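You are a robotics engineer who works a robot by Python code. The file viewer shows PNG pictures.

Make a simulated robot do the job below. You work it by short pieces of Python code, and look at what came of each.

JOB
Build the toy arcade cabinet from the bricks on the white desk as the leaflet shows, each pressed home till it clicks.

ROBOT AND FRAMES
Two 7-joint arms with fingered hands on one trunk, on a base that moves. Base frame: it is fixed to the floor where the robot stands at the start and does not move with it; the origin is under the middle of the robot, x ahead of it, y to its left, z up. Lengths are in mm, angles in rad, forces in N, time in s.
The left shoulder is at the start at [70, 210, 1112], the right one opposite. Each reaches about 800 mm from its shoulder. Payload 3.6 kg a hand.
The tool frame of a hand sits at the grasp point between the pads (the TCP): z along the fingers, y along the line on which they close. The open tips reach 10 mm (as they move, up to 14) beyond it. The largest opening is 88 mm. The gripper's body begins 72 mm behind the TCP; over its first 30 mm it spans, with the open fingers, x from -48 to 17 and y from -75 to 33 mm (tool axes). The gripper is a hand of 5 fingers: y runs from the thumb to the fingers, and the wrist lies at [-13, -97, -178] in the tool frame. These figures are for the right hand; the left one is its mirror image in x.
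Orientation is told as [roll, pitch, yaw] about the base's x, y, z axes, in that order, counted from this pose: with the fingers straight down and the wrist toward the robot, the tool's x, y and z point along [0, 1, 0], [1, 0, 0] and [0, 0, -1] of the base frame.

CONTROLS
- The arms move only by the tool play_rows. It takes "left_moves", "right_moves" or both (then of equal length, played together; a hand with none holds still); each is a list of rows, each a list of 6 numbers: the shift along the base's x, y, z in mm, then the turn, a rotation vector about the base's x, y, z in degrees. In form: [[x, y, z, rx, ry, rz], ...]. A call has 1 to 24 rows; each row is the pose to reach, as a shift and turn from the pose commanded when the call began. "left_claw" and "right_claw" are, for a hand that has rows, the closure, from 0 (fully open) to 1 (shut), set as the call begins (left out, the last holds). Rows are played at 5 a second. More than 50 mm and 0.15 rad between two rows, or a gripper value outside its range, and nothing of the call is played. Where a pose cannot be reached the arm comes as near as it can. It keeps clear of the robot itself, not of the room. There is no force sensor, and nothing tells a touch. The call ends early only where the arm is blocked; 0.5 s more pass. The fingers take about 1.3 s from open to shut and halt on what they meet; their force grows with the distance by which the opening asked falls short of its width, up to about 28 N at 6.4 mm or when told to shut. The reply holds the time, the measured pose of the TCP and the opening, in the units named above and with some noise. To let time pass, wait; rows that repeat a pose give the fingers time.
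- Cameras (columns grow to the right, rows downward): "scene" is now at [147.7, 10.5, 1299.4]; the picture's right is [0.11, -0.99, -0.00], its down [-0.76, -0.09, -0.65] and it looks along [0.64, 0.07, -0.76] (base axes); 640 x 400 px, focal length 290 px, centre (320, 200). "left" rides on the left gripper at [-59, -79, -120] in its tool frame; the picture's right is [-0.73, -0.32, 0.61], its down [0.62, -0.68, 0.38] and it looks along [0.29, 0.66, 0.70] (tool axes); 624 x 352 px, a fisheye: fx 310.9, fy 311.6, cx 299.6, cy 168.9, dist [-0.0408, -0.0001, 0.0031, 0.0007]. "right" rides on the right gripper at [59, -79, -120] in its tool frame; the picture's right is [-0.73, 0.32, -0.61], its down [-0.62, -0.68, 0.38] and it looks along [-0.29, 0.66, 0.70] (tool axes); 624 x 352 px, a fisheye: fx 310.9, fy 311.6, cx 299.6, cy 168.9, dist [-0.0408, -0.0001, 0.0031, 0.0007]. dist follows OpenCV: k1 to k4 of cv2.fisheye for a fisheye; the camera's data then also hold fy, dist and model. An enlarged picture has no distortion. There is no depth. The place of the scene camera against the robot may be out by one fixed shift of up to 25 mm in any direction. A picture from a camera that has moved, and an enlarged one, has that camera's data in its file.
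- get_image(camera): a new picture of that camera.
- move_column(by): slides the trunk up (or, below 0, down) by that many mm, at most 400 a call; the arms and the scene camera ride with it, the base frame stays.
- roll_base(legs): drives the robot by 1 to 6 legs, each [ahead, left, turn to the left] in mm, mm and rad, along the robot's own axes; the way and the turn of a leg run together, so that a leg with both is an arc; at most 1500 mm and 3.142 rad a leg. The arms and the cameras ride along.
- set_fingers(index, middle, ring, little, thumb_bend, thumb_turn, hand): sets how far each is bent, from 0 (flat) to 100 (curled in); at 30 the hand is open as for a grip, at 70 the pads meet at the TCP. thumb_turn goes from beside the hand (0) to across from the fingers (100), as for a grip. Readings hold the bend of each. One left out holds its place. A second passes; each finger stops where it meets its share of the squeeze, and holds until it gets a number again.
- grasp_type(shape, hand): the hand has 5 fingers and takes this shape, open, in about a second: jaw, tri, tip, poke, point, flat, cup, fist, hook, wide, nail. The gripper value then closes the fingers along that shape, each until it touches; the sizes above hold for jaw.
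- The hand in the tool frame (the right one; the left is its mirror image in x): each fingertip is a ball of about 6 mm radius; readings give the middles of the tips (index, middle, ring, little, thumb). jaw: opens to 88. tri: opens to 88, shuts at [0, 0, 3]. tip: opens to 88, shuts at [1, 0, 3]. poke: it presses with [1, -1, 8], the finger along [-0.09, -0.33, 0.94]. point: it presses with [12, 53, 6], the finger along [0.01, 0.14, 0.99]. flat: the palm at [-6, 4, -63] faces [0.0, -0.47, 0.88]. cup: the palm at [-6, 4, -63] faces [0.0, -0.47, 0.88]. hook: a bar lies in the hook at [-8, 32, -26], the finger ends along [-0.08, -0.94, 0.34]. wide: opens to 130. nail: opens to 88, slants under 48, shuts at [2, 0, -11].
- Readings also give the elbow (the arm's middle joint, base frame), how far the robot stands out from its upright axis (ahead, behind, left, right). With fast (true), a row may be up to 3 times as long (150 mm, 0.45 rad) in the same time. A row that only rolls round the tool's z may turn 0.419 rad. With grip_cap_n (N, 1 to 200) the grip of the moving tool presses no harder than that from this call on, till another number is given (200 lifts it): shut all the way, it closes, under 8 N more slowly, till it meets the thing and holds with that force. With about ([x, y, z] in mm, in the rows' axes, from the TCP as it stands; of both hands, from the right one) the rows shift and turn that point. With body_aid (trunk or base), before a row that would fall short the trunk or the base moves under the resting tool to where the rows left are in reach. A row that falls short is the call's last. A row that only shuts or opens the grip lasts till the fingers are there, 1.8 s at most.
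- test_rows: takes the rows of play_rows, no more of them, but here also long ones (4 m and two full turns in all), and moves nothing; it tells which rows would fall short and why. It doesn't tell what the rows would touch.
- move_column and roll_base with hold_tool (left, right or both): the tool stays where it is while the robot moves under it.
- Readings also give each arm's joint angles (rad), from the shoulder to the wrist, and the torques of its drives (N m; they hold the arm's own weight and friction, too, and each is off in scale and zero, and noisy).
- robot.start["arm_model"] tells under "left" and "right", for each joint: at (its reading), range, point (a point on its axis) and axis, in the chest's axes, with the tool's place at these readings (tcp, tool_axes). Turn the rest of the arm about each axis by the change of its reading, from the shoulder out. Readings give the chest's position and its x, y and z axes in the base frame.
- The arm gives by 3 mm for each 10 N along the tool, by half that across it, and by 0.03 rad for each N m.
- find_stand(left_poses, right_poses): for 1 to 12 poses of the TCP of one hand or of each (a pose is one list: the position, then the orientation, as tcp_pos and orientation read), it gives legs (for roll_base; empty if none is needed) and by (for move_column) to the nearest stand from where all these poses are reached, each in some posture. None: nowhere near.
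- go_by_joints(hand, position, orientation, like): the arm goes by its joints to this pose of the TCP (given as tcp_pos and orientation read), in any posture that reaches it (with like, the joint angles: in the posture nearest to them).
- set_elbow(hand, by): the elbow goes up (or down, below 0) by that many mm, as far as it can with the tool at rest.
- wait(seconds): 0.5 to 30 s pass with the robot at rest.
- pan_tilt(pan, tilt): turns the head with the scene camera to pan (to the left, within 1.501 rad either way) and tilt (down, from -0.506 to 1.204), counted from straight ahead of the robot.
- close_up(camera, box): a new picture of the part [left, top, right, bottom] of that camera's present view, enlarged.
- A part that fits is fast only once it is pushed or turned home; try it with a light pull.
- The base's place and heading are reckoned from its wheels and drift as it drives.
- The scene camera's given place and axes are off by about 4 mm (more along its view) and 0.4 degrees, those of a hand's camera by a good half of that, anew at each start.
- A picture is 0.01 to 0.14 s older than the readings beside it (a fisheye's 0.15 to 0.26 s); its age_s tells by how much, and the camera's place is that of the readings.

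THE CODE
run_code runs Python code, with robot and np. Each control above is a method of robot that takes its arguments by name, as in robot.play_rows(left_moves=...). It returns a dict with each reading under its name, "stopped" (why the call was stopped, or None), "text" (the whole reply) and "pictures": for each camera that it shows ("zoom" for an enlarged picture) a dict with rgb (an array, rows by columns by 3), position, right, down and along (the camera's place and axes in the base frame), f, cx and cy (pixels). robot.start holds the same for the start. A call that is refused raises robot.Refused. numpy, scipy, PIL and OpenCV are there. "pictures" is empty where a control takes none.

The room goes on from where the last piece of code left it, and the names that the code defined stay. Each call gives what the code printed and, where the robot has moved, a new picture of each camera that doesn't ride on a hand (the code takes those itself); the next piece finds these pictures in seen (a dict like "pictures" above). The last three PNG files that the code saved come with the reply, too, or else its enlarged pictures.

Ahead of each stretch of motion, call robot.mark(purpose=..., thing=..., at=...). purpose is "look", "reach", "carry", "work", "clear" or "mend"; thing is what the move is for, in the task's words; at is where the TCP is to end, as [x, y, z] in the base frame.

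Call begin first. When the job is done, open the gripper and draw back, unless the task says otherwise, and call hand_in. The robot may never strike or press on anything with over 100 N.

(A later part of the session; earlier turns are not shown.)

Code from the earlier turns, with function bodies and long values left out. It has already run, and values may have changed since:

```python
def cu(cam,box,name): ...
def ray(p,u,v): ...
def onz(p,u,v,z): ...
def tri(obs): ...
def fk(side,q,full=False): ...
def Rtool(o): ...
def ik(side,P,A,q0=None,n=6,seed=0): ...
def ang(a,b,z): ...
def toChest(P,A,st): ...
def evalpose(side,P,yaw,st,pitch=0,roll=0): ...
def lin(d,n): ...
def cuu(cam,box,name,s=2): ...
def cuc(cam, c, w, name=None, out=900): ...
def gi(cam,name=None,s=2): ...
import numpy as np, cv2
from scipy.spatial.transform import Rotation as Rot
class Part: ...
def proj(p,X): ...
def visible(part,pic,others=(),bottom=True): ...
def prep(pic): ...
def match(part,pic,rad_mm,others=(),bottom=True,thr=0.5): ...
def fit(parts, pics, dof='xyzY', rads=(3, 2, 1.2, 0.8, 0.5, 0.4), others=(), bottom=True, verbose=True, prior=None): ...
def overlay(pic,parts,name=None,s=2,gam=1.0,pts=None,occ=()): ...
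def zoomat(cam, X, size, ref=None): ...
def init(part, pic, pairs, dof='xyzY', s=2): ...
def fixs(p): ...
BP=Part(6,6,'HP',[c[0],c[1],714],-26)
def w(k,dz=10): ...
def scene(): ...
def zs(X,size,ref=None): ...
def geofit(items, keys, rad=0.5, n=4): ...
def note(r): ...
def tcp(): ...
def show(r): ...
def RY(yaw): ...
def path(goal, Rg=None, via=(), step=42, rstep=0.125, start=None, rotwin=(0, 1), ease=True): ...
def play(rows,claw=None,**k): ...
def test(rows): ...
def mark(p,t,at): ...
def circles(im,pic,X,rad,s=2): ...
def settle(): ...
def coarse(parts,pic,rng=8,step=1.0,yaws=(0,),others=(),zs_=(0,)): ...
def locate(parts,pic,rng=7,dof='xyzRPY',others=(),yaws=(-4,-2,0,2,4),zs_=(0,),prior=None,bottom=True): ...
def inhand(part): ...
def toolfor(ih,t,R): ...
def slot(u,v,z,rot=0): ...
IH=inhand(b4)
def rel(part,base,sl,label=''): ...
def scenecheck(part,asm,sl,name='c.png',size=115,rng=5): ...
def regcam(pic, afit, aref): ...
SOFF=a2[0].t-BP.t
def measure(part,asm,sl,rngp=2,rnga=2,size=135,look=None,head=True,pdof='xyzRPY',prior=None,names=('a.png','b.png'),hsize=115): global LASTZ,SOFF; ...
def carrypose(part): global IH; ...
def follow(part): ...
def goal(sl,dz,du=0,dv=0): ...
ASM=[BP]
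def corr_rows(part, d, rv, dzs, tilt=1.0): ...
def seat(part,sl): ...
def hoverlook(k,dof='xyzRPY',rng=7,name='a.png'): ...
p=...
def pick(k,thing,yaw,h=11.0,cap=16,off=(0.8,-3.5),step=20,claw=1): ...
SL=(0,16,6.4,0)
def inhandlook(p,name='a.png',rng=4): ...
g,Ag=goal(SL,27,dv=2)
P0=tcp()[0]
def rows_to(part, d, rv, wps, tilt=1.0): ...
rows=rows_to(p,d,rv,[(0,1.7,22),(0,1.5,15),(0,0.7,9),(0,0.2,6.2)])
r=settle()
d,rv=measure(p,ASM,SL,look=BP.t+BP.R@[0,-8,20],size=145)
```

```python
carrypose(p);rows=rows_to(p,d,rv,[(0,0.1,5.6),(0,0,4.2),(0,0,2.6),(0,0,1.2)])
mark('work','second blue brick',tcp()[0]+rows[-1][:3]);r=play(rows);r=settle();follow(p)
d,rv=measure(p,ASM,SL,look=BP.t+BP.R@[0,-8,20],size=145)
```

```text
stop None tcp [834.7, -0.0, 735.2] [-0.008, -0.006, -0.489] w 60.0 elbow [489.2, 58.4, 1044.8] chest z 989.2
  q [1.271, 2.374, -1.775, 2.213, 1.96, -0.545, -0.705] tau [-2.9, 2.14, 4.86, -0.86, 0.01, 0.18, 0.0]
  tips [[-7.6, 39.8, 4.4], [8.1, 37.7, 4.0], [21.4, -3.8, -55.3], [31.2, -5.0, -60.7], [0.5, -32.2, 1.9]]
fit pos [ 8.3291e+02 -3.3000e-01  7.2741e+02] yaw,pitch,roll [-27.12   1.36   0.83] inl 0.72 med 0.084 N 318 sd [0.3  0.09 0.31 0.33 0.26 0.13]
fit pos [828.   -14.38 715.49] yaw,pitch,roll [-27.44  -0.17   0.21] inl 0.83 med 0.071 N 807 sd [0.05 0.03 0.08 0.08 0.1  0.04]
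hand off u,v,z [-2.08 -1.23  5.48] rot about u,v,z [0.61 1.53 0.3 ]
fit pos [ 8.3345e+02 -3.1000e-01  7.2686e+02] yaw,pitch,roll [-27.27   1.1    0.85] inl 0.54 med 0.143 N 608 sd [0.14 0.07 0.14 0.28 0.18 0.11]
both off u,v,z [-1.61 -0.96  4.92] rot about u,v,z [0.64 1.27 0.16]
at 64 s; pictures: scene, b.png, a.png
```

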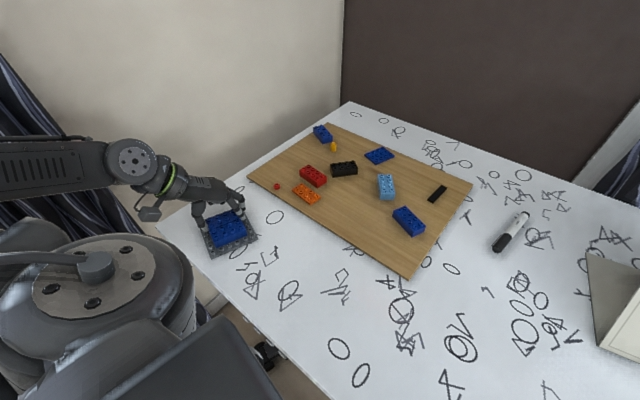

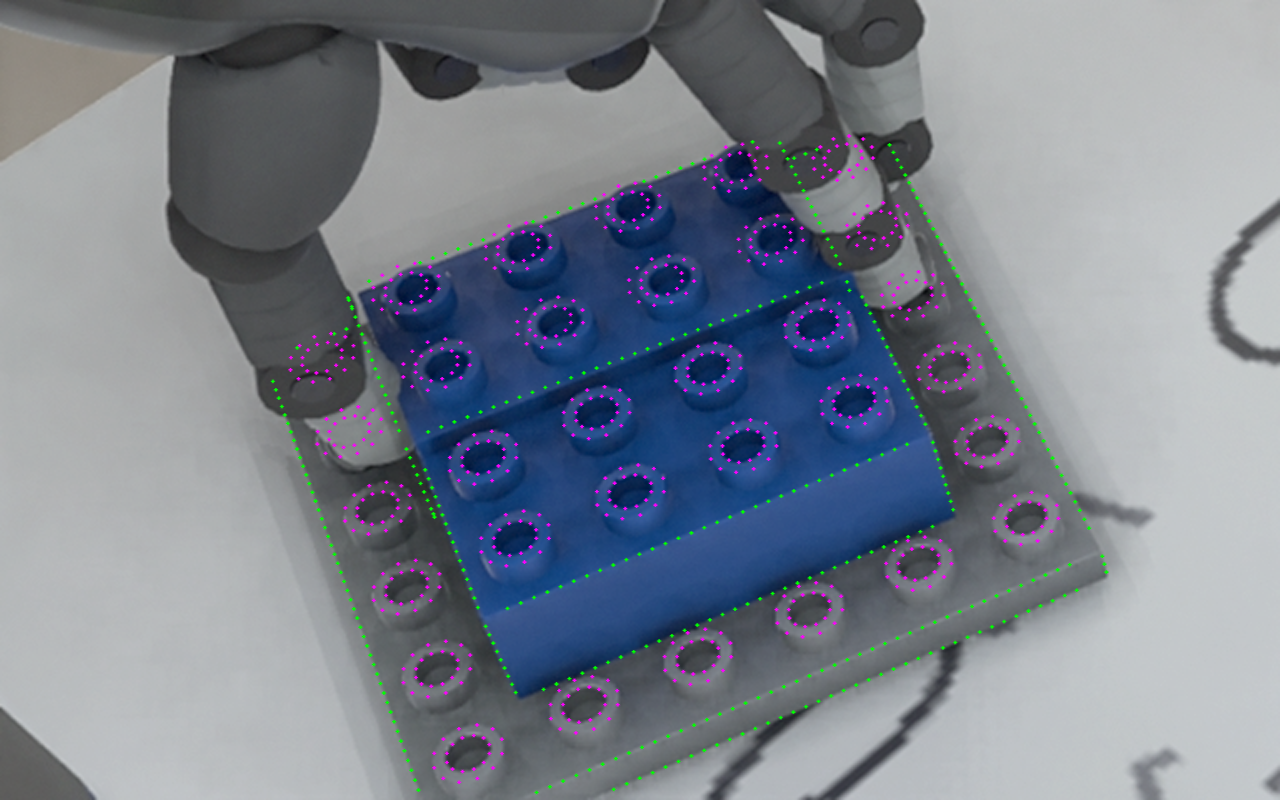

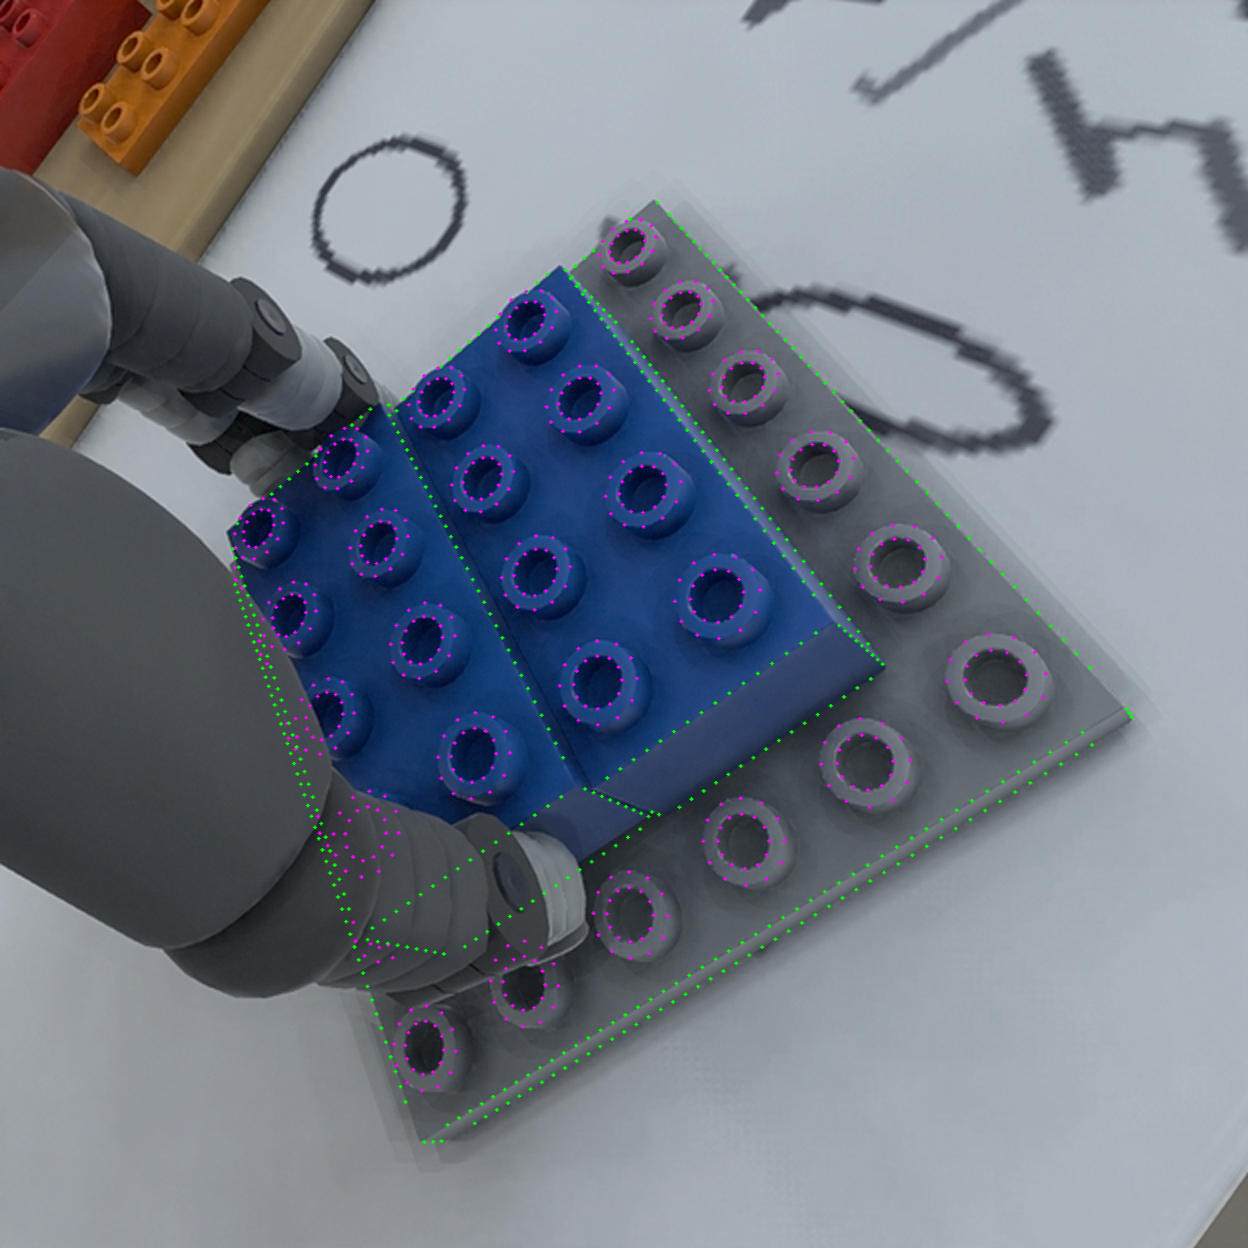

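```python
def multifit(part,pics,asm,dof,prior=None,ks=(0,-1.5,1.5,-3,3)):
    ray_=part.t-pics[0]['position'];ray_/=np.linalg.norm(ray_);best=None
    for k in ks:
        q=part.copy();q.t=q.t+k*ray_
        fit(q,pics,''.join(c for c in dof if c not in'RP'),rads=(1.2,),others=asm,verbose=False)
        s=fit(q,pics,dof,rads=(0.9,0.6,0.4),others=asm,verbose=False,prior=prior);sc=s['inl']-s['med']
        if best is None or sc>best[0]: best=(sc,q,s)
        if k==0 and s['inl']>0.8 and s['med']<0.075: break
    part.t,part.R=best[1].t,best[1].R;print('joint',part,'inl %.2f med %.3f'%(best[2]['inl'],best[2]['med']))
def measure(part,asm,sl,rngp=2,rnga=2,size=145,look=None,head=True,pdof='xyzRPY',prior=None,names=('a.png','b.png'),hsize=115):
    global SOFF,LASTZ
    H=gi('left');c=look if look is not None else (asm[0].t+asm[0].R@[0,-8,0])*[1,1,0]+[0,0,(part.t[2]+asm[0].t[2])/2+10]
    zh=zoomat('left',c,size,H)
    zp=zoomat('left',part.t+[0,0,part.H/2],max(34,part.half.max()*2+22),H)
    coarse(part,zp,rngp,0.5 if rngp<=2 else 1.0,(0,),asm)
    locate(asm,zh,rng=rnga,others=[part],yaws=(0,))
    pics=[zp]
    if head:
        zc=zs(asm[0].t+[0,0,(part.t[2]-asm[0].t[2]+20)/2],hsize+max(0,part.t[2]-asm[0].t[2]-30)*0.6)
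        a2=[p.copy() for p in asm];p2=part.copy()
        for p in a2+[p2]: p.t=p.t+SOFF
        coarse(a2,zc,4,1.0,others=[p2]);p2.t=part.t+a2[0].t-asm[0].t
        fit(a2,[zc],'xyzY',rads=(1.5,1.0,0.7,0.5),others=[p2],verbose=False)
        s=fit(a2,[zc],'xyzRPY',rads=(0.5,),others=[p2],verbose=False,prior=[9,9,9,0.15,0.15,1])
        SOFF=a2[0].t-asm[0].t;zc=regcam(zc,a2[0],asm[0]);zc['w']=0.7;pics.append(zc);print('head inl %.2f'%s['inl'],SOFF.round(1))
    multifit(part,pics,asm,pdof,prior);d,rv=rel(part,asm[0],sl,'=>')
    if head: overlay(zc,asm+[part],names[1],gam=0.7)
    overlay(zh,asm+[part],names[0],gam=0.7);LASTZ=(zh,zp,pics[-1])
    return d,rv
d,rv=measure(p,ASM,SL)
```

```text
fit pos [828.02 -14.37 715.5 ] yaw,pitch,roll [-27.43  -0.17   0.22] inl 0.82 med 0.068 N 808 sd [0.05 0.03 0.08 0.08 0.1  0.04]
head inl 0.78 [ 1.3 -1.5 -2.5]
joint pos [ 8.3529e+02 -2.1000e-01  7.2523e+02] yaw,pitch,roll [-27.3    0.06   0.99] inl 0.78 med 0.070
=> off u,v,z [-0.04 -0.05  3.27] rot about u,v,z [0.77 0.23 0.13]
at 64 s; pictures: b.png, a.png
```

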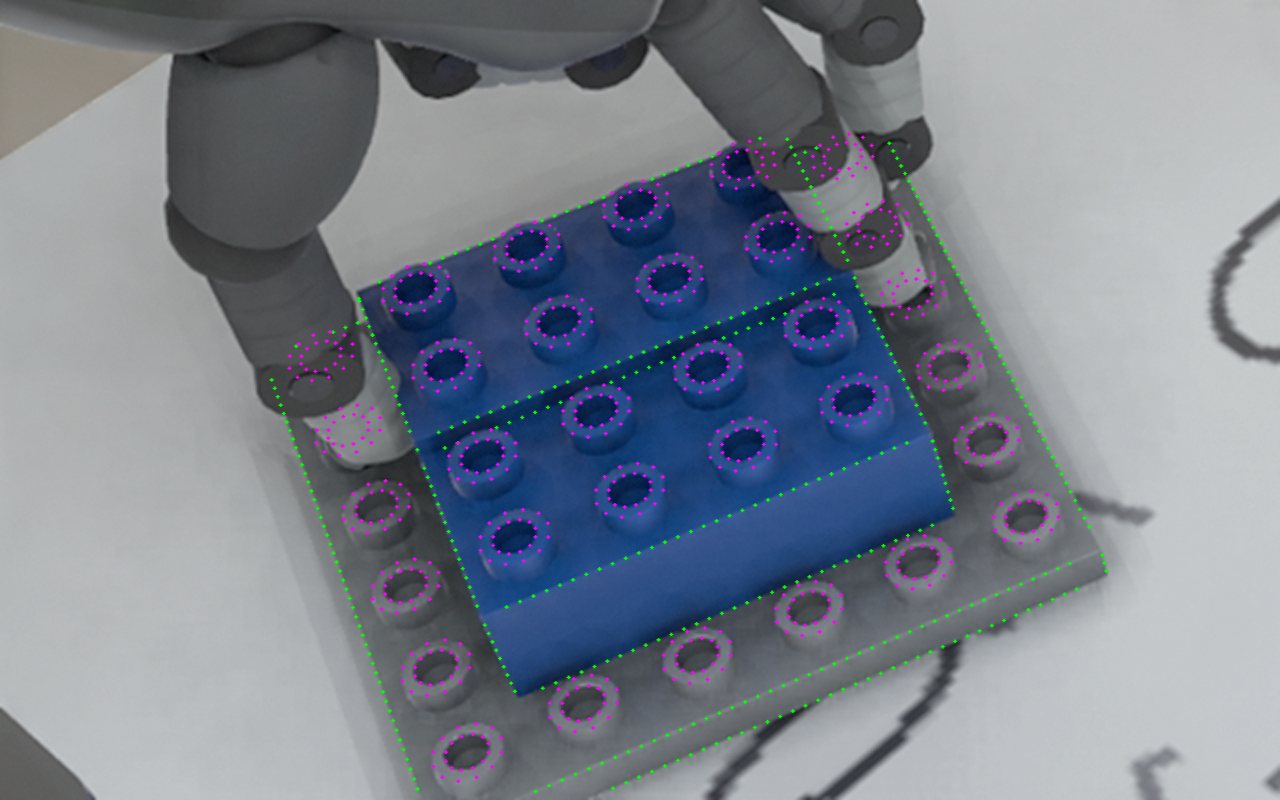

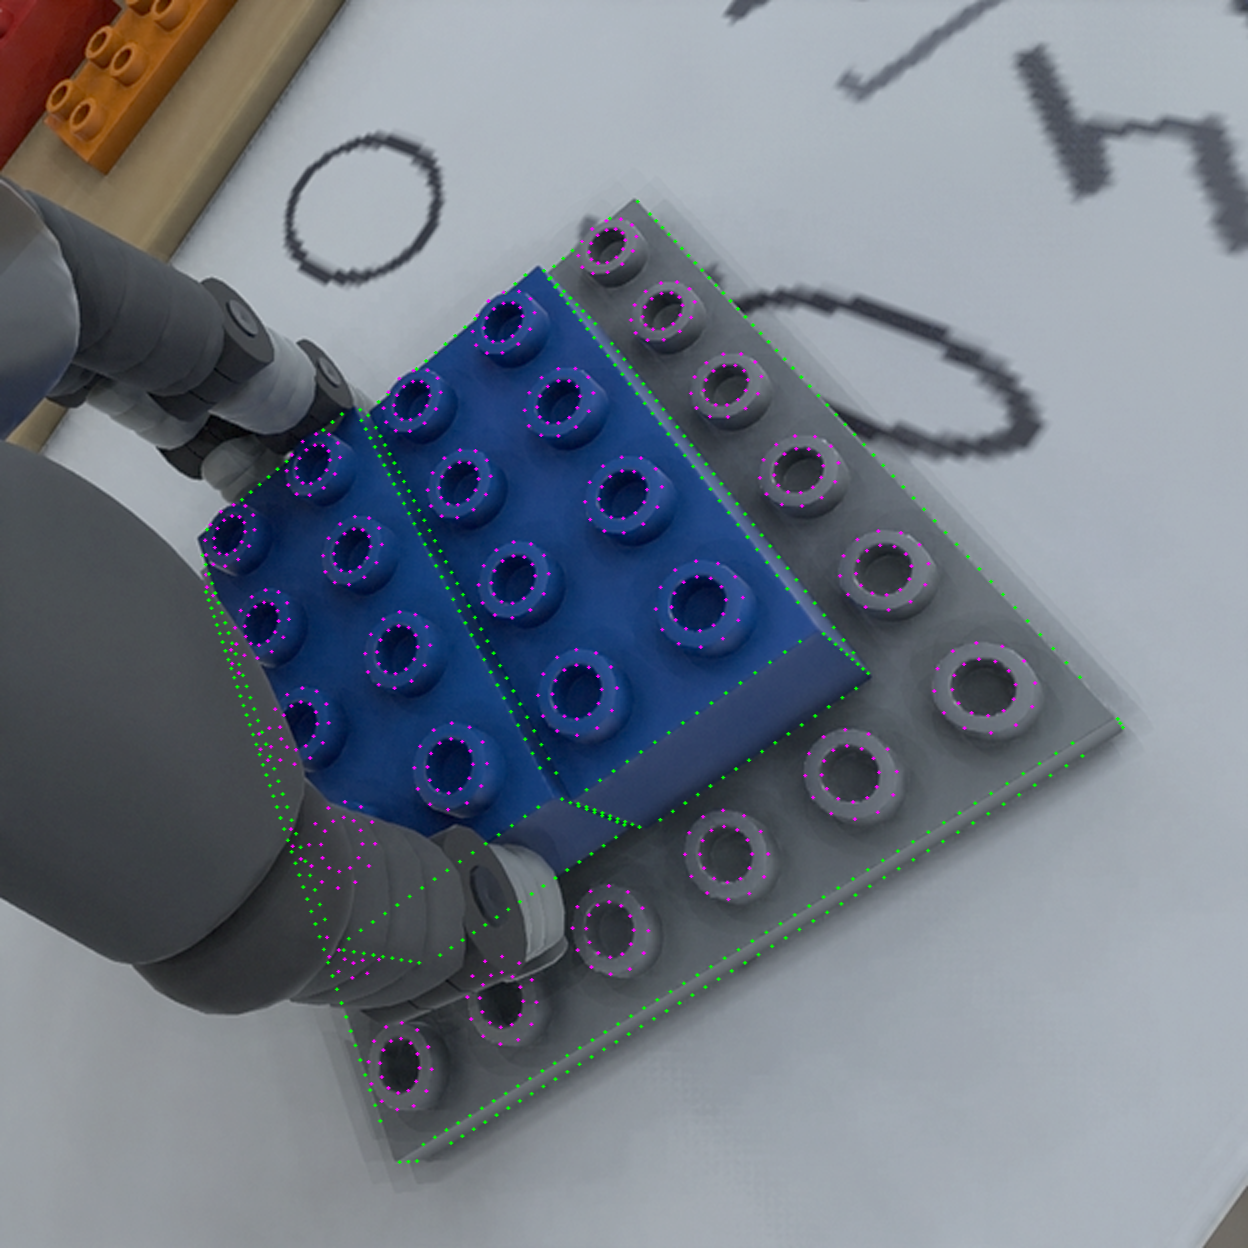

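```python
carrypose(p);mark('work','second blue brick',tcp()[0]+[0,0,-4])
r=play([[0,0,-z,0,0,0] for z in (1.5,4.5,7.5,10.5,13.5)],claw=1,grip_cap_n=28);r=settle();show(r)
p.t,p.R=slot(SL[0],SL[1],SL[2]+0.5)
d,rv=measure(p,ASM,SL)
```

```text
stop None tcp [834.4, 2.4, 730.9] [0.001, -0.011, -0.487] w 52.8 elbow [494.0, 62.0, 1043.5] chest z 989.7
  q [1.272, 2.361, -1.798, 2.206, 1.948, -0.52, -0.707] tau [-6.14, 0.55, -1.17, 0.13, -0.61, -1.3, -0.06]
  tips [[-7.0, 36.8, 5.2], [7.9, 37.0, 3.1], [21.4, -3.8, -55.3], [31.5, -5.1, -59.0], [0.6, -32.1, 2.0]]
stop None tcp [834.4, 2.4, 730.8] [0.001, -0.01, -0.49] w 52.8 elbow [491.0, 58.5, 1041.5] chest z 989.5
  q [1.272, 2.361, -1.796, 2.206, 1.946, -0.52, -0.707] tau [-6.2, 0.82, -1.35, -0.49, -0.55, -1.38, -0.01]
  tips [[-7.0, 36.8, 5.2], [7.9, 37.0, 3.1], [21.4, -3.8, -55.3], [31.5, -5.1, -59.0], [0.6, -32.1, 2.0]]
fit pos [826.82 -12.86 714.77] yaw,pitch,roll [-27.41  -0.17   0.22] inl 0.79 med 0.068 N 828 sd [0.05 0.03 0.08 0.08 0.1  0.04]
head inl 0.75 [ 2.2 -3.5 -1.5]
joint pos [834.17   1.32 721.54] yaw,pitch,roll [-27.46  -0.22   1.49] inl 0.80 med 0.043
=> off u,v,z [ 0.02 -0.01  0.31] rot about u,v,z [ 1.28 -0.05 -0.05]
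at 65 s; pictures: scene, b.png, a.png
```

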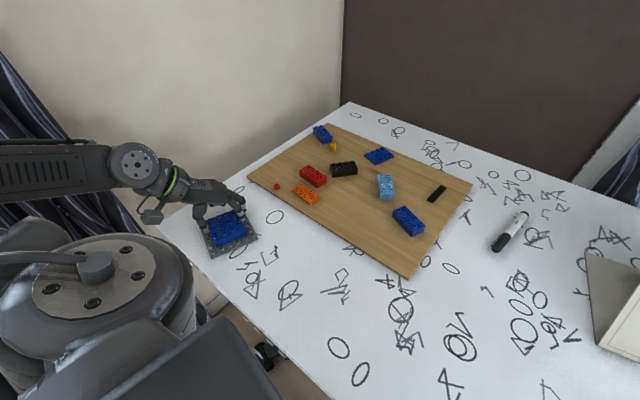

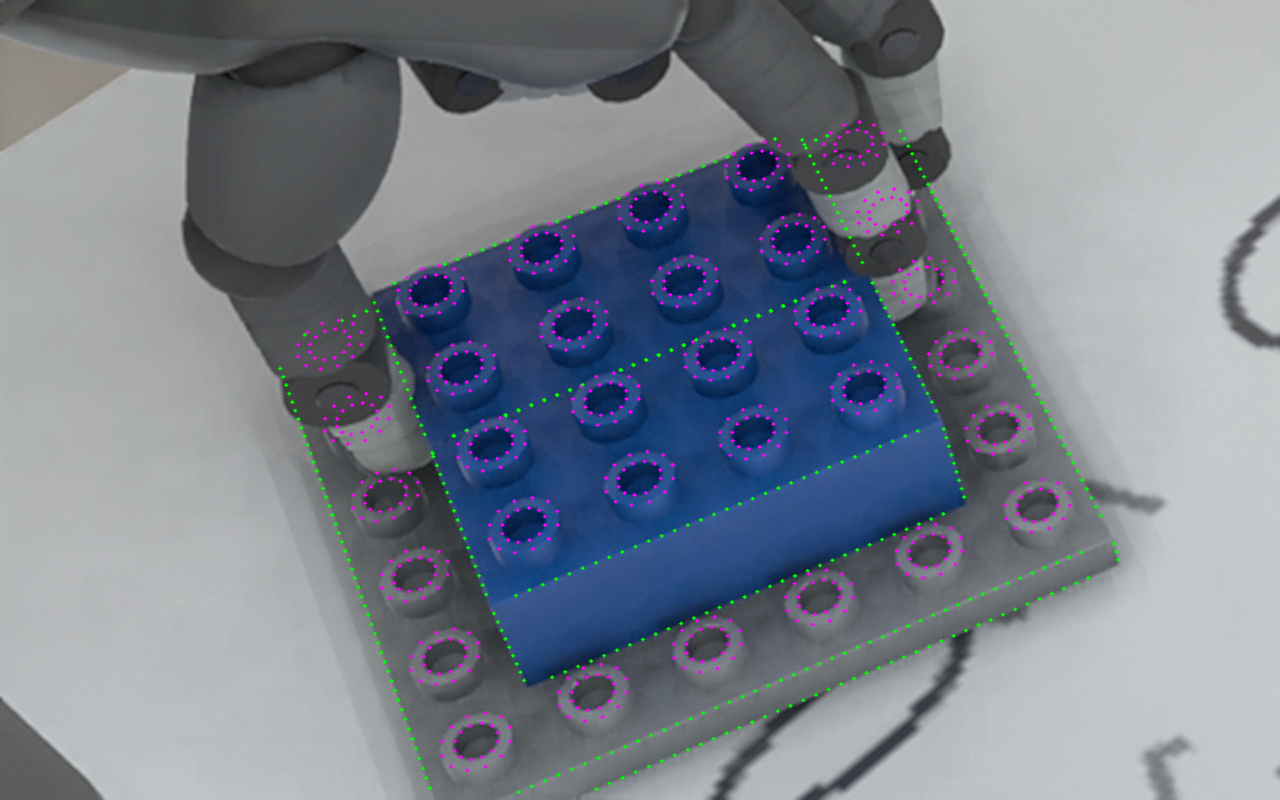

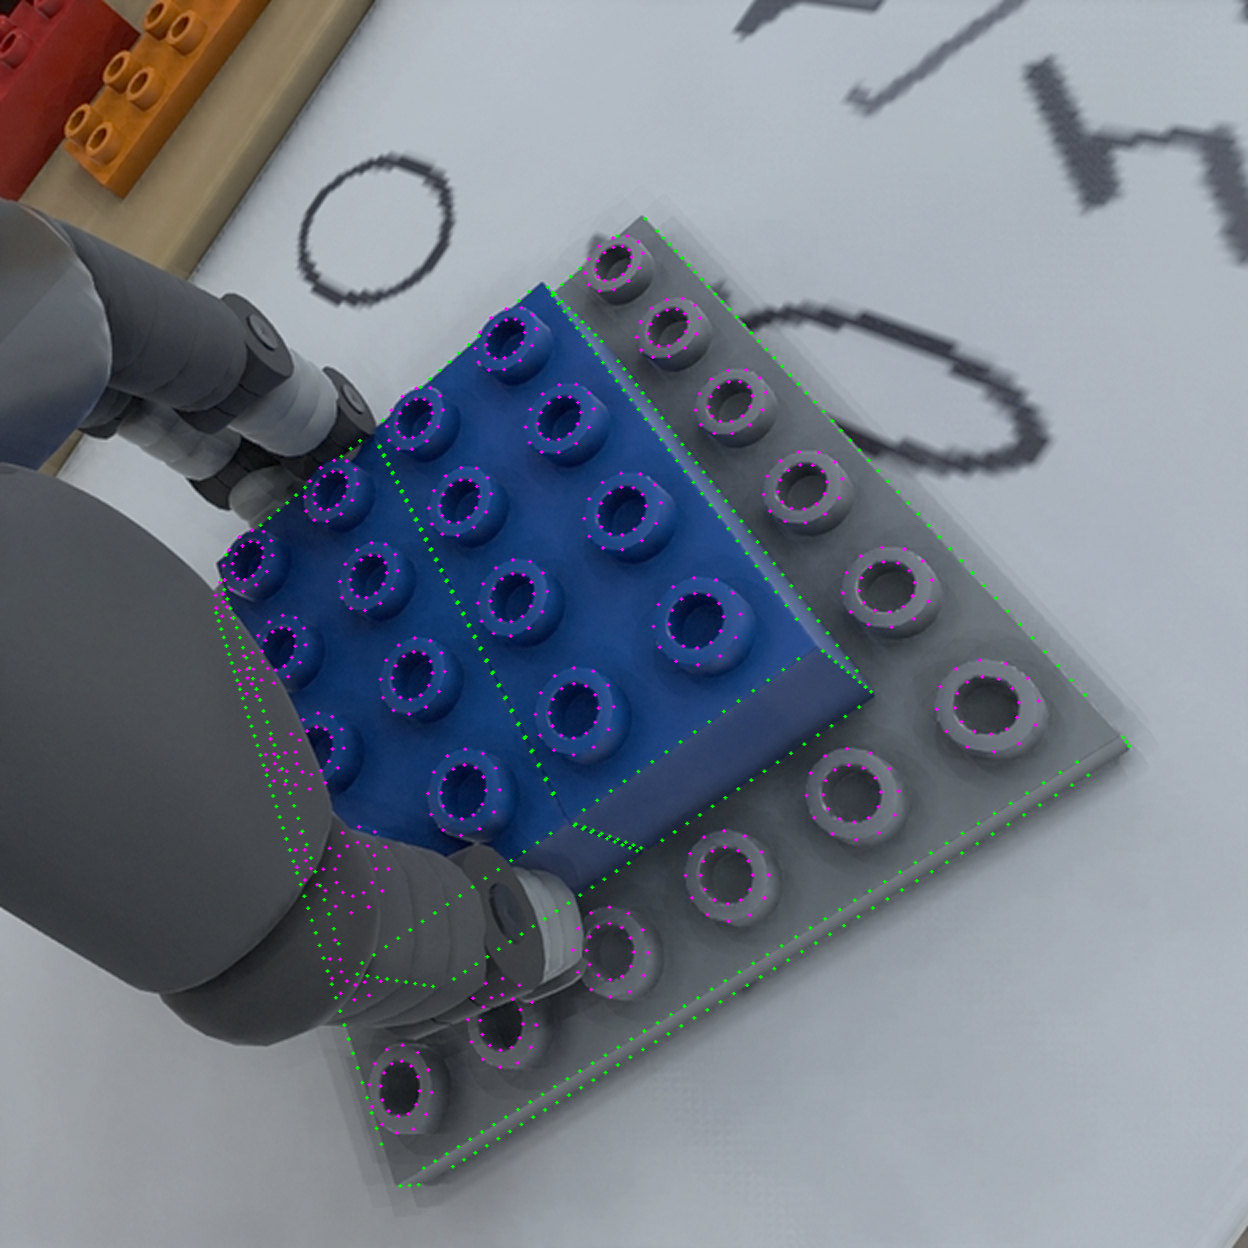

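```python
def uvz(u,v,z): return Rot.from_euler('z',BP.ypr[0],degrees=True).apply([u,v,z])
r=play([list(uvz(0,0.4,-2))+list(uvz(-0.8,0,0)),list(uvz(0,0.8,-4))+list(uvz(-1.5,0,0))]);r=settle();show(r)
p.t,p.R=slot(SL[0],SL[1],SL[2]+0.1)
d,rv=measure(p,ASM,SL,rngp=1)
```

```text
stop None tcp [834.5, 2.4, 730.6] [-0.023, -0.008, -0.487] w 52.6 elbow [499.1, 61.8, 1041.0] chest z 990.0
  q [1.286, 2.353, -1.801, 2.187, 1.976, -0.545, -0.723] tau [-7.76, -0.73, -4.34, -1.42, -1.18, -1.91, -0.2]
  tips [[-7.0, 36.8, 5.2], [7.9, 37.0, 3.1], [21.4, -3.8, -55.3], [31.5, -5.1, -59.0], [0.6, -32.1, 2.0]]
stop None tcp [834.5, 2.4, 730.6] [-0.023, -0.008, -0.487] w 52.6 elbow [499.1, 61.8, 1041.0] chest z 989.9
  q [1.288, 2.353, -1.801, 2.185, 1.977, -0.546, -0.724] tau [-7.54, 0.23, -4.3, -0.91, -1.21, -1.86, -0.26]
  tips [[-7.0, 36.8, 5.2], [7.9, 37.0, 3.1], [21.4, -3.8, -55.3], [31.5, -5.1, -59.0], [0.6, -32.1, 2.0]]
fit pos [827.89 -14.75 715.17] yaw,pitch,roll [-27.34  -0.22   0.19] inl 0.78 med 0.071 N 877 sd [0.05 0.03 0.08 0.08 0.1  0.04]
head inl 0.75 [ 1.3 -1.5 -2.1]
joint pos [ 8.3516e+02 -5.6000e-01  7.2194e+02] yaw,pitch,roll [-27.43  -0.28   1.53] inl 0.82 med 0.048
=> off u,v,z [-0.04 -0.03  0.32] rot about u,v,z [ 1.34 -0.06 -0.09]
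at 67 s; pictures: scene, b.png, a.png
```

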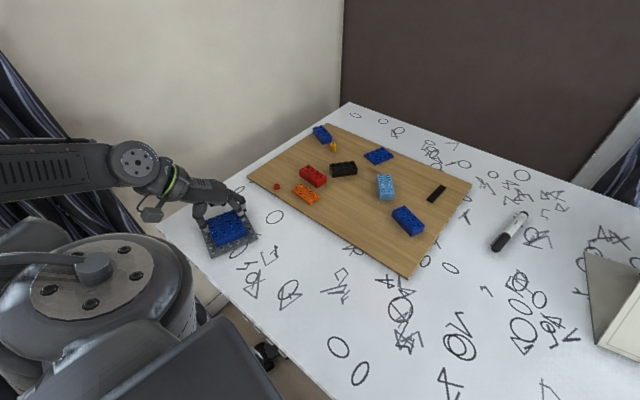

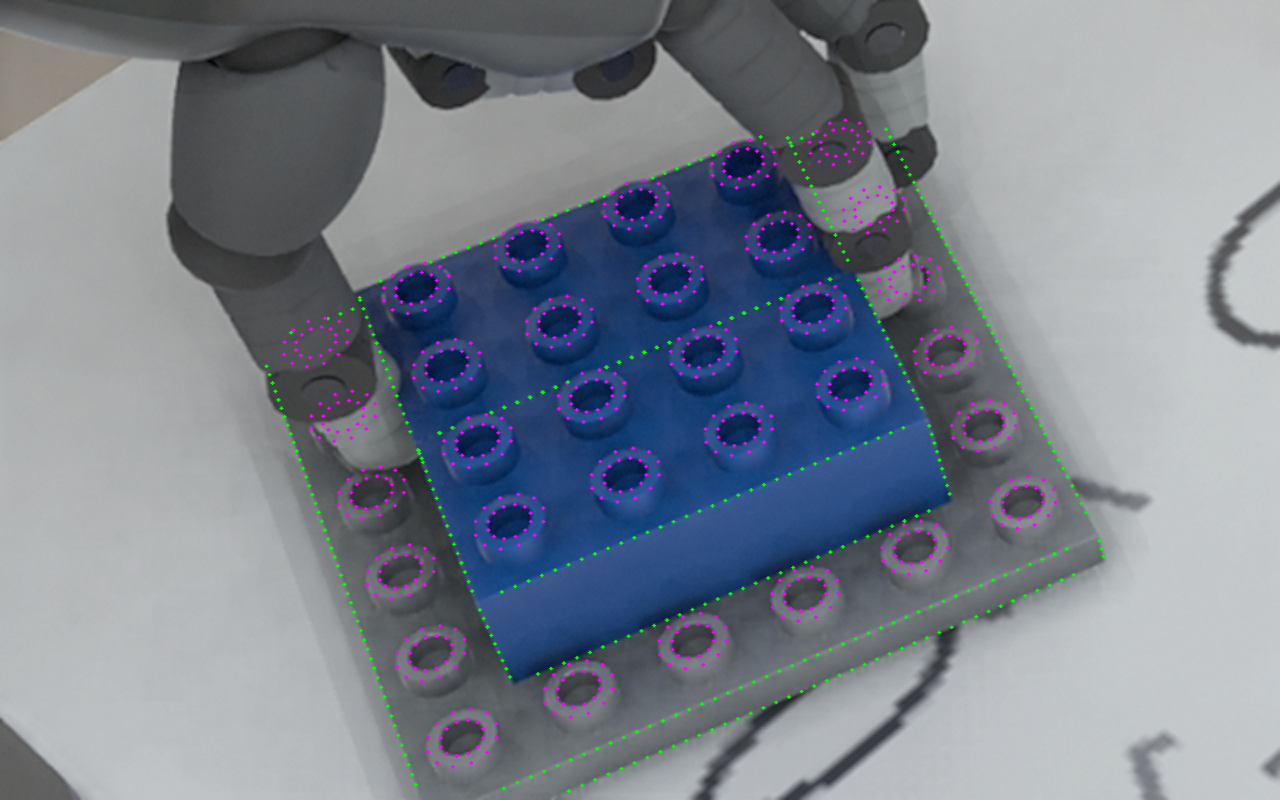

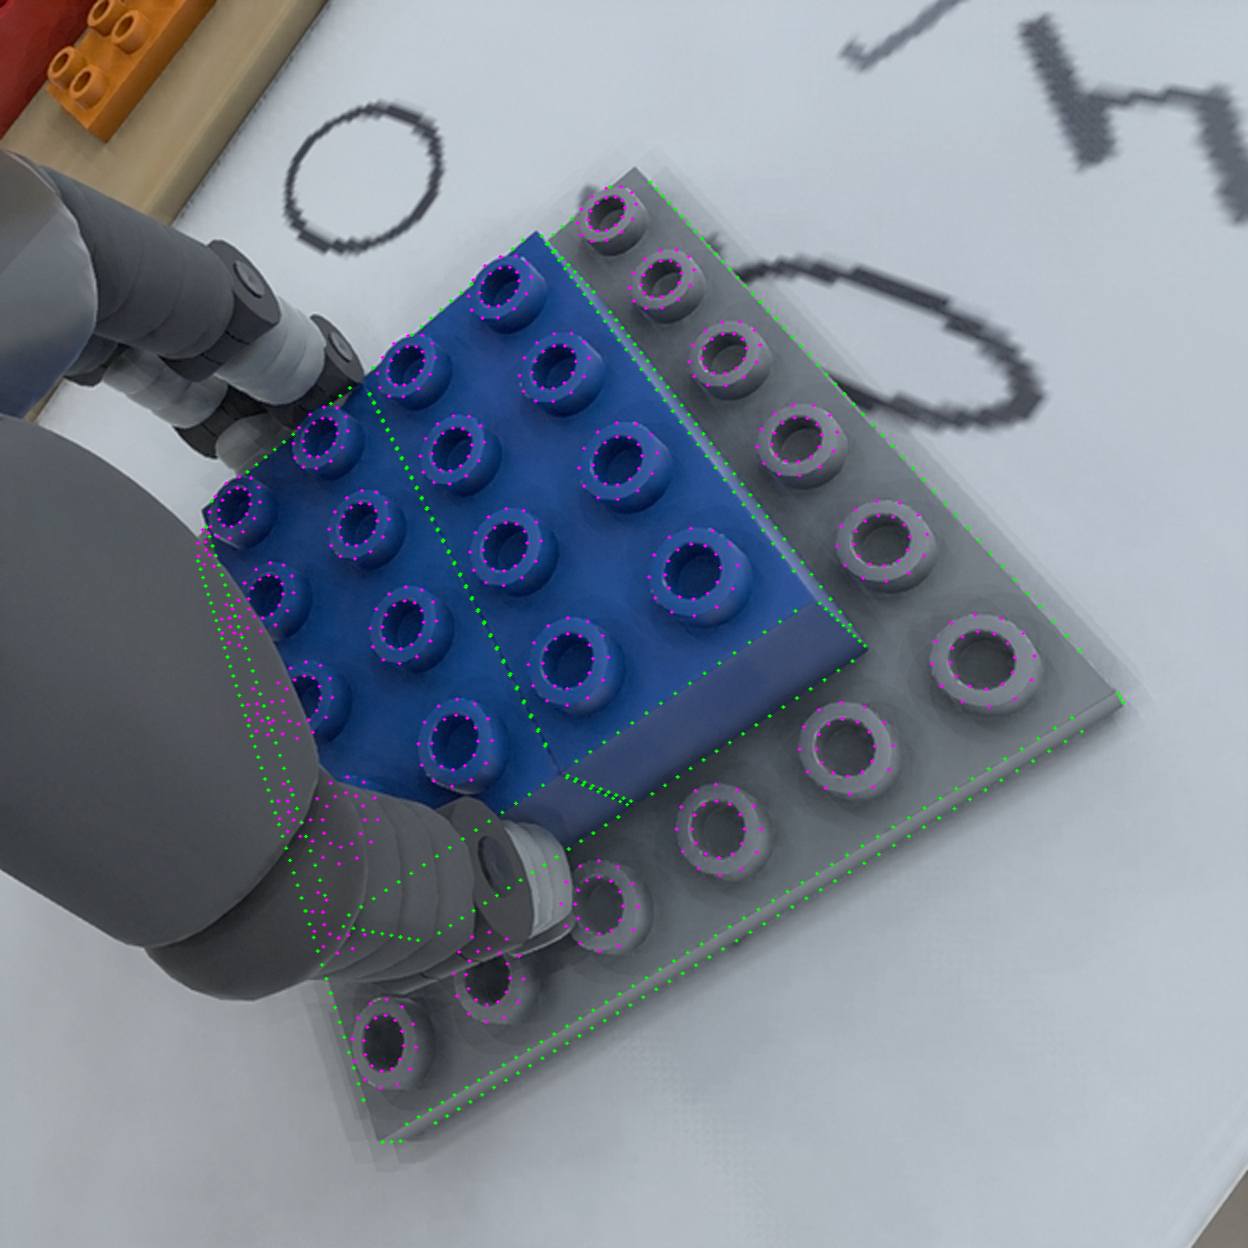

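```python
def release(up,thing,claw=0.08,rot=(0,0,0),rise=28,back=(0,0,0)):
    mark('clear',thing,tcp()[0]+[0,0,rise])
    n=max(1,int(np.ceil(up/8)))
    r=play([list((np.array(back)+[0,0,up])*(i+1)/n)+list(np.array(rot)*(i+1)/n) for i in range(n)])
    r=play([[0,0,z,0,0,0] for z in (0,0.5,3,0.45*rise,0.8*rise,rise)],claw=claw);return r
r=release(15.3,'second blue brick',rot=uvz(1.5,0,0),back=uvz(0,-0.8,0))
d,rv=measure(p,ASM,SL,rngp=3,rnga=3)
```

```text
stop None tcp [833.4, 0.4, 731.7] [-0.011, -0.003, -0.49] w 51.9 elbow [496.6, 60.0, 1042.3] chest z 988.8
  q [1.267, 2.368, -1.782, 2.213, 1.955, -0.536, -0.702] tau [-2.9, 3.32, 5.72, -0.01, 0.19, 0.43, 0.01]
  tips [[-7.0, 36.8, 5.2], [7.9, 37.0, 3.1], [21.4, -3.8, -55.3], [31.5, -5.1, -59.0], [-0.2, -31.5, 3.3]]
stop None tcp [835.3, 1.2, 759.0] [-0.012, -0.004, -0.487] w 78.6 elbow [486.3, 54.4, 1051.4] chest z 989.3
  q [1.258, 2.405, -1.688, 2.231, 1.993, -0.607, -0.681] tau [-2.16, 3.41, 6.77, -0.8, 0.38, 0.43, -0.04]
  tips [[-7.4, 43.0, 3.9], [7.9, 46.0, 3.0], [21.7, -6.7, -46.4], [29.3, -6.4, -52.7], [0.4, -46.2, 1.7]]
fit pos [826.87 -12.89 715.93] yaw,pitch,roll [-27.29  -0.1    0.06] inl 0.77 med 0.078 N 953 sd [0.05 0.03 0.08 0.07 0.07 0.04]
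head inl 0.86 [ 0.9 -3.2 -2.9]
joint pos [834.21   1.32 722.74] yaw,pitch,roll [-27.39  -0.33   1.41] inl 0.94 med 0.046
=> off u,v,z [ 0.03 -0.01  0.39] rot about u,v,z [ 1.34 -0.23 -0.1 ]
at 70 s; pictures: scene, b.png, a.png
```

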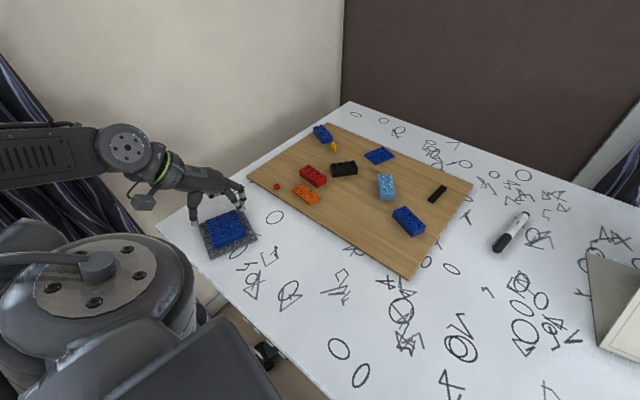

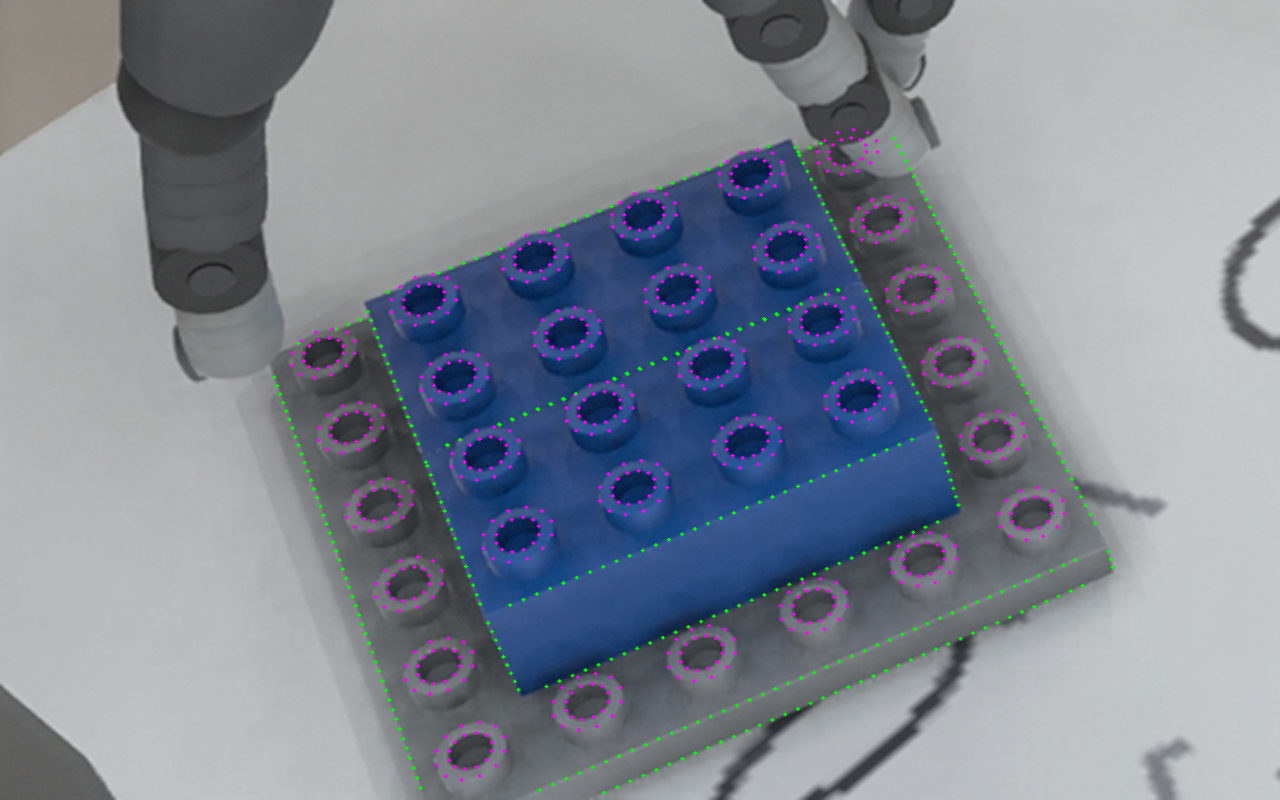

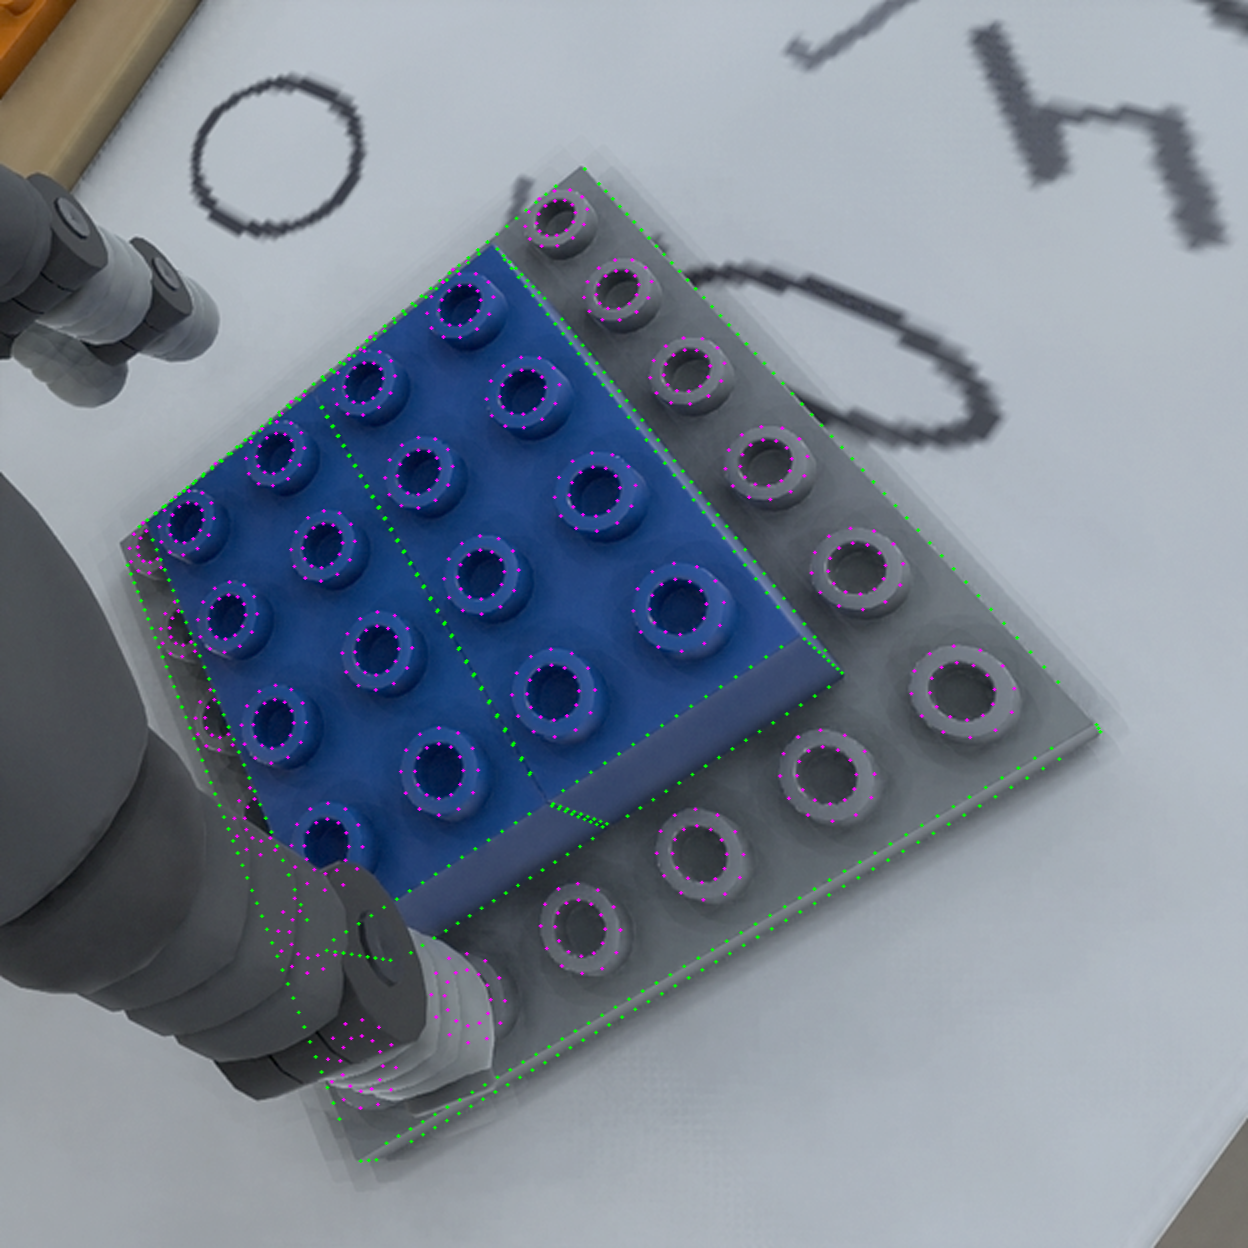

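```python
def toppress(thing,u,v,ztop,depth=12,yaw=None,close=True,u0=3.0):
    # ztop: height of the pressed face over the desk
    Ag=RY(BP.ypr[0]+(yaw or 0));c=BP.t+uvz(u,v,0)+Ag@[0,u0,0];zc_=715.0+ztop+4.8
    mark('work',thing,[c[0],c[1],zc_])
    P,A=tcp();rv_=np.degrees(Rot.from_matrix(Ag@A.T).as_rotvec())
    if close:
        r=play([[0]*6],claw=1,grip_cap_n=28);P,A=tcp()
    zs_=[max(zc_+7,P[2]-8),zc_+2]+list(zc_-np.linspace(0,depth,4)[1:])
    r=play([list(np.r_[c[:2]-P[:2],z-P[2],rv_]) for z in zs_]);r=settle();show(r)
    print('give',tcp()[0][2]-zs_[-1]);return r
r=toppress('second blue brick',0,18.5,25.6)
p.t,p.R=slot(SL[0],SL[1],SL[2]+0.1)
d,rv=measure(p,ASM,SL,rngp=2)
```

```text
stop None tcp [835.4, 1.3, 759.0] [-0.012, -0.006, -0.487] w 3.4 elbow [486.3, 54.4, 1051.4] chest z 989.3
  q [1.258, 2.405, -1.688, 2.231, 1.995, -0.607, -0.682] tau [-2.18, 2.92, 6.83, -0.64, 0.27, 0.5, 0.03]
  tips [[-7.1, 16.7, 2.3], [6.1, 2.4, 3.4], [21.7, -6.7, -46.4], [31.0, -6.6, -52.3], [-1.7, -5.3, 2.5]]
stop None tcp [839.7, 0.5, 746.2] [0.005, -0.014, -0.475] w 0.0 elbow [495.4, 58.1, 1046.2] chest z 988.1
  q [1.255, 2.374, -1.733, 2.218, 1.958, -0.543, -0.67] tau [-10.09, 2.3, -5.23, -1.91, -1.82, -3.52, -0.27]
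  tips [[-6.0, 1.7, 1.4], [7.9, -1.2, 2.3], [20.4, -5.7, -52.5], [29.8, -6.6, -57.0], [-0.3, 3.3, -1.1]]
stop None tcp [839.5, 0.4, 746.2] [0.005, -0.014, -0.475] w 0.0 elbow [492.5, 59.0, 1048.1] chest z 988.0
  q [1.255, 2.374, -1.731, 2.218, 1.958, -0.545, -0.67] tau [-9.73, 2.88, -5.64, -1.69, -1.74, -3.46, -0.35]
  tips [[-6.0, 1.7, 1.4], [7.9, -1.2, 2.3], [21.0, -4.0, -54.1], [31.2, -6.1, -59.0], [-0.3, 3.3, -1.1]]
give 12.800000000000068
fit pos [826.09 -14.73 714.13] yaw,pitch,roll [-27.24  -0.12  -0.03] inl 0.84 med 0.072 N 854 sd [0.04 0.02 0.07 0.06 0.08 0.04]
head inl 0.87 [ 1.6 -1.3 -1.1]
joint pos [ 8.3345e+02 -4.5000e-01  7.2052e+02] yaw,pitch,roll [-27.33  -0.32   0.09] inl 0.77 med 0.072
=> off u,v,z [0.02 0.06 0.  ] rot about u,v,z [ 0.12 -0.2  -0.09]
at 78 s; pictures: scene, b.png, a.png
```

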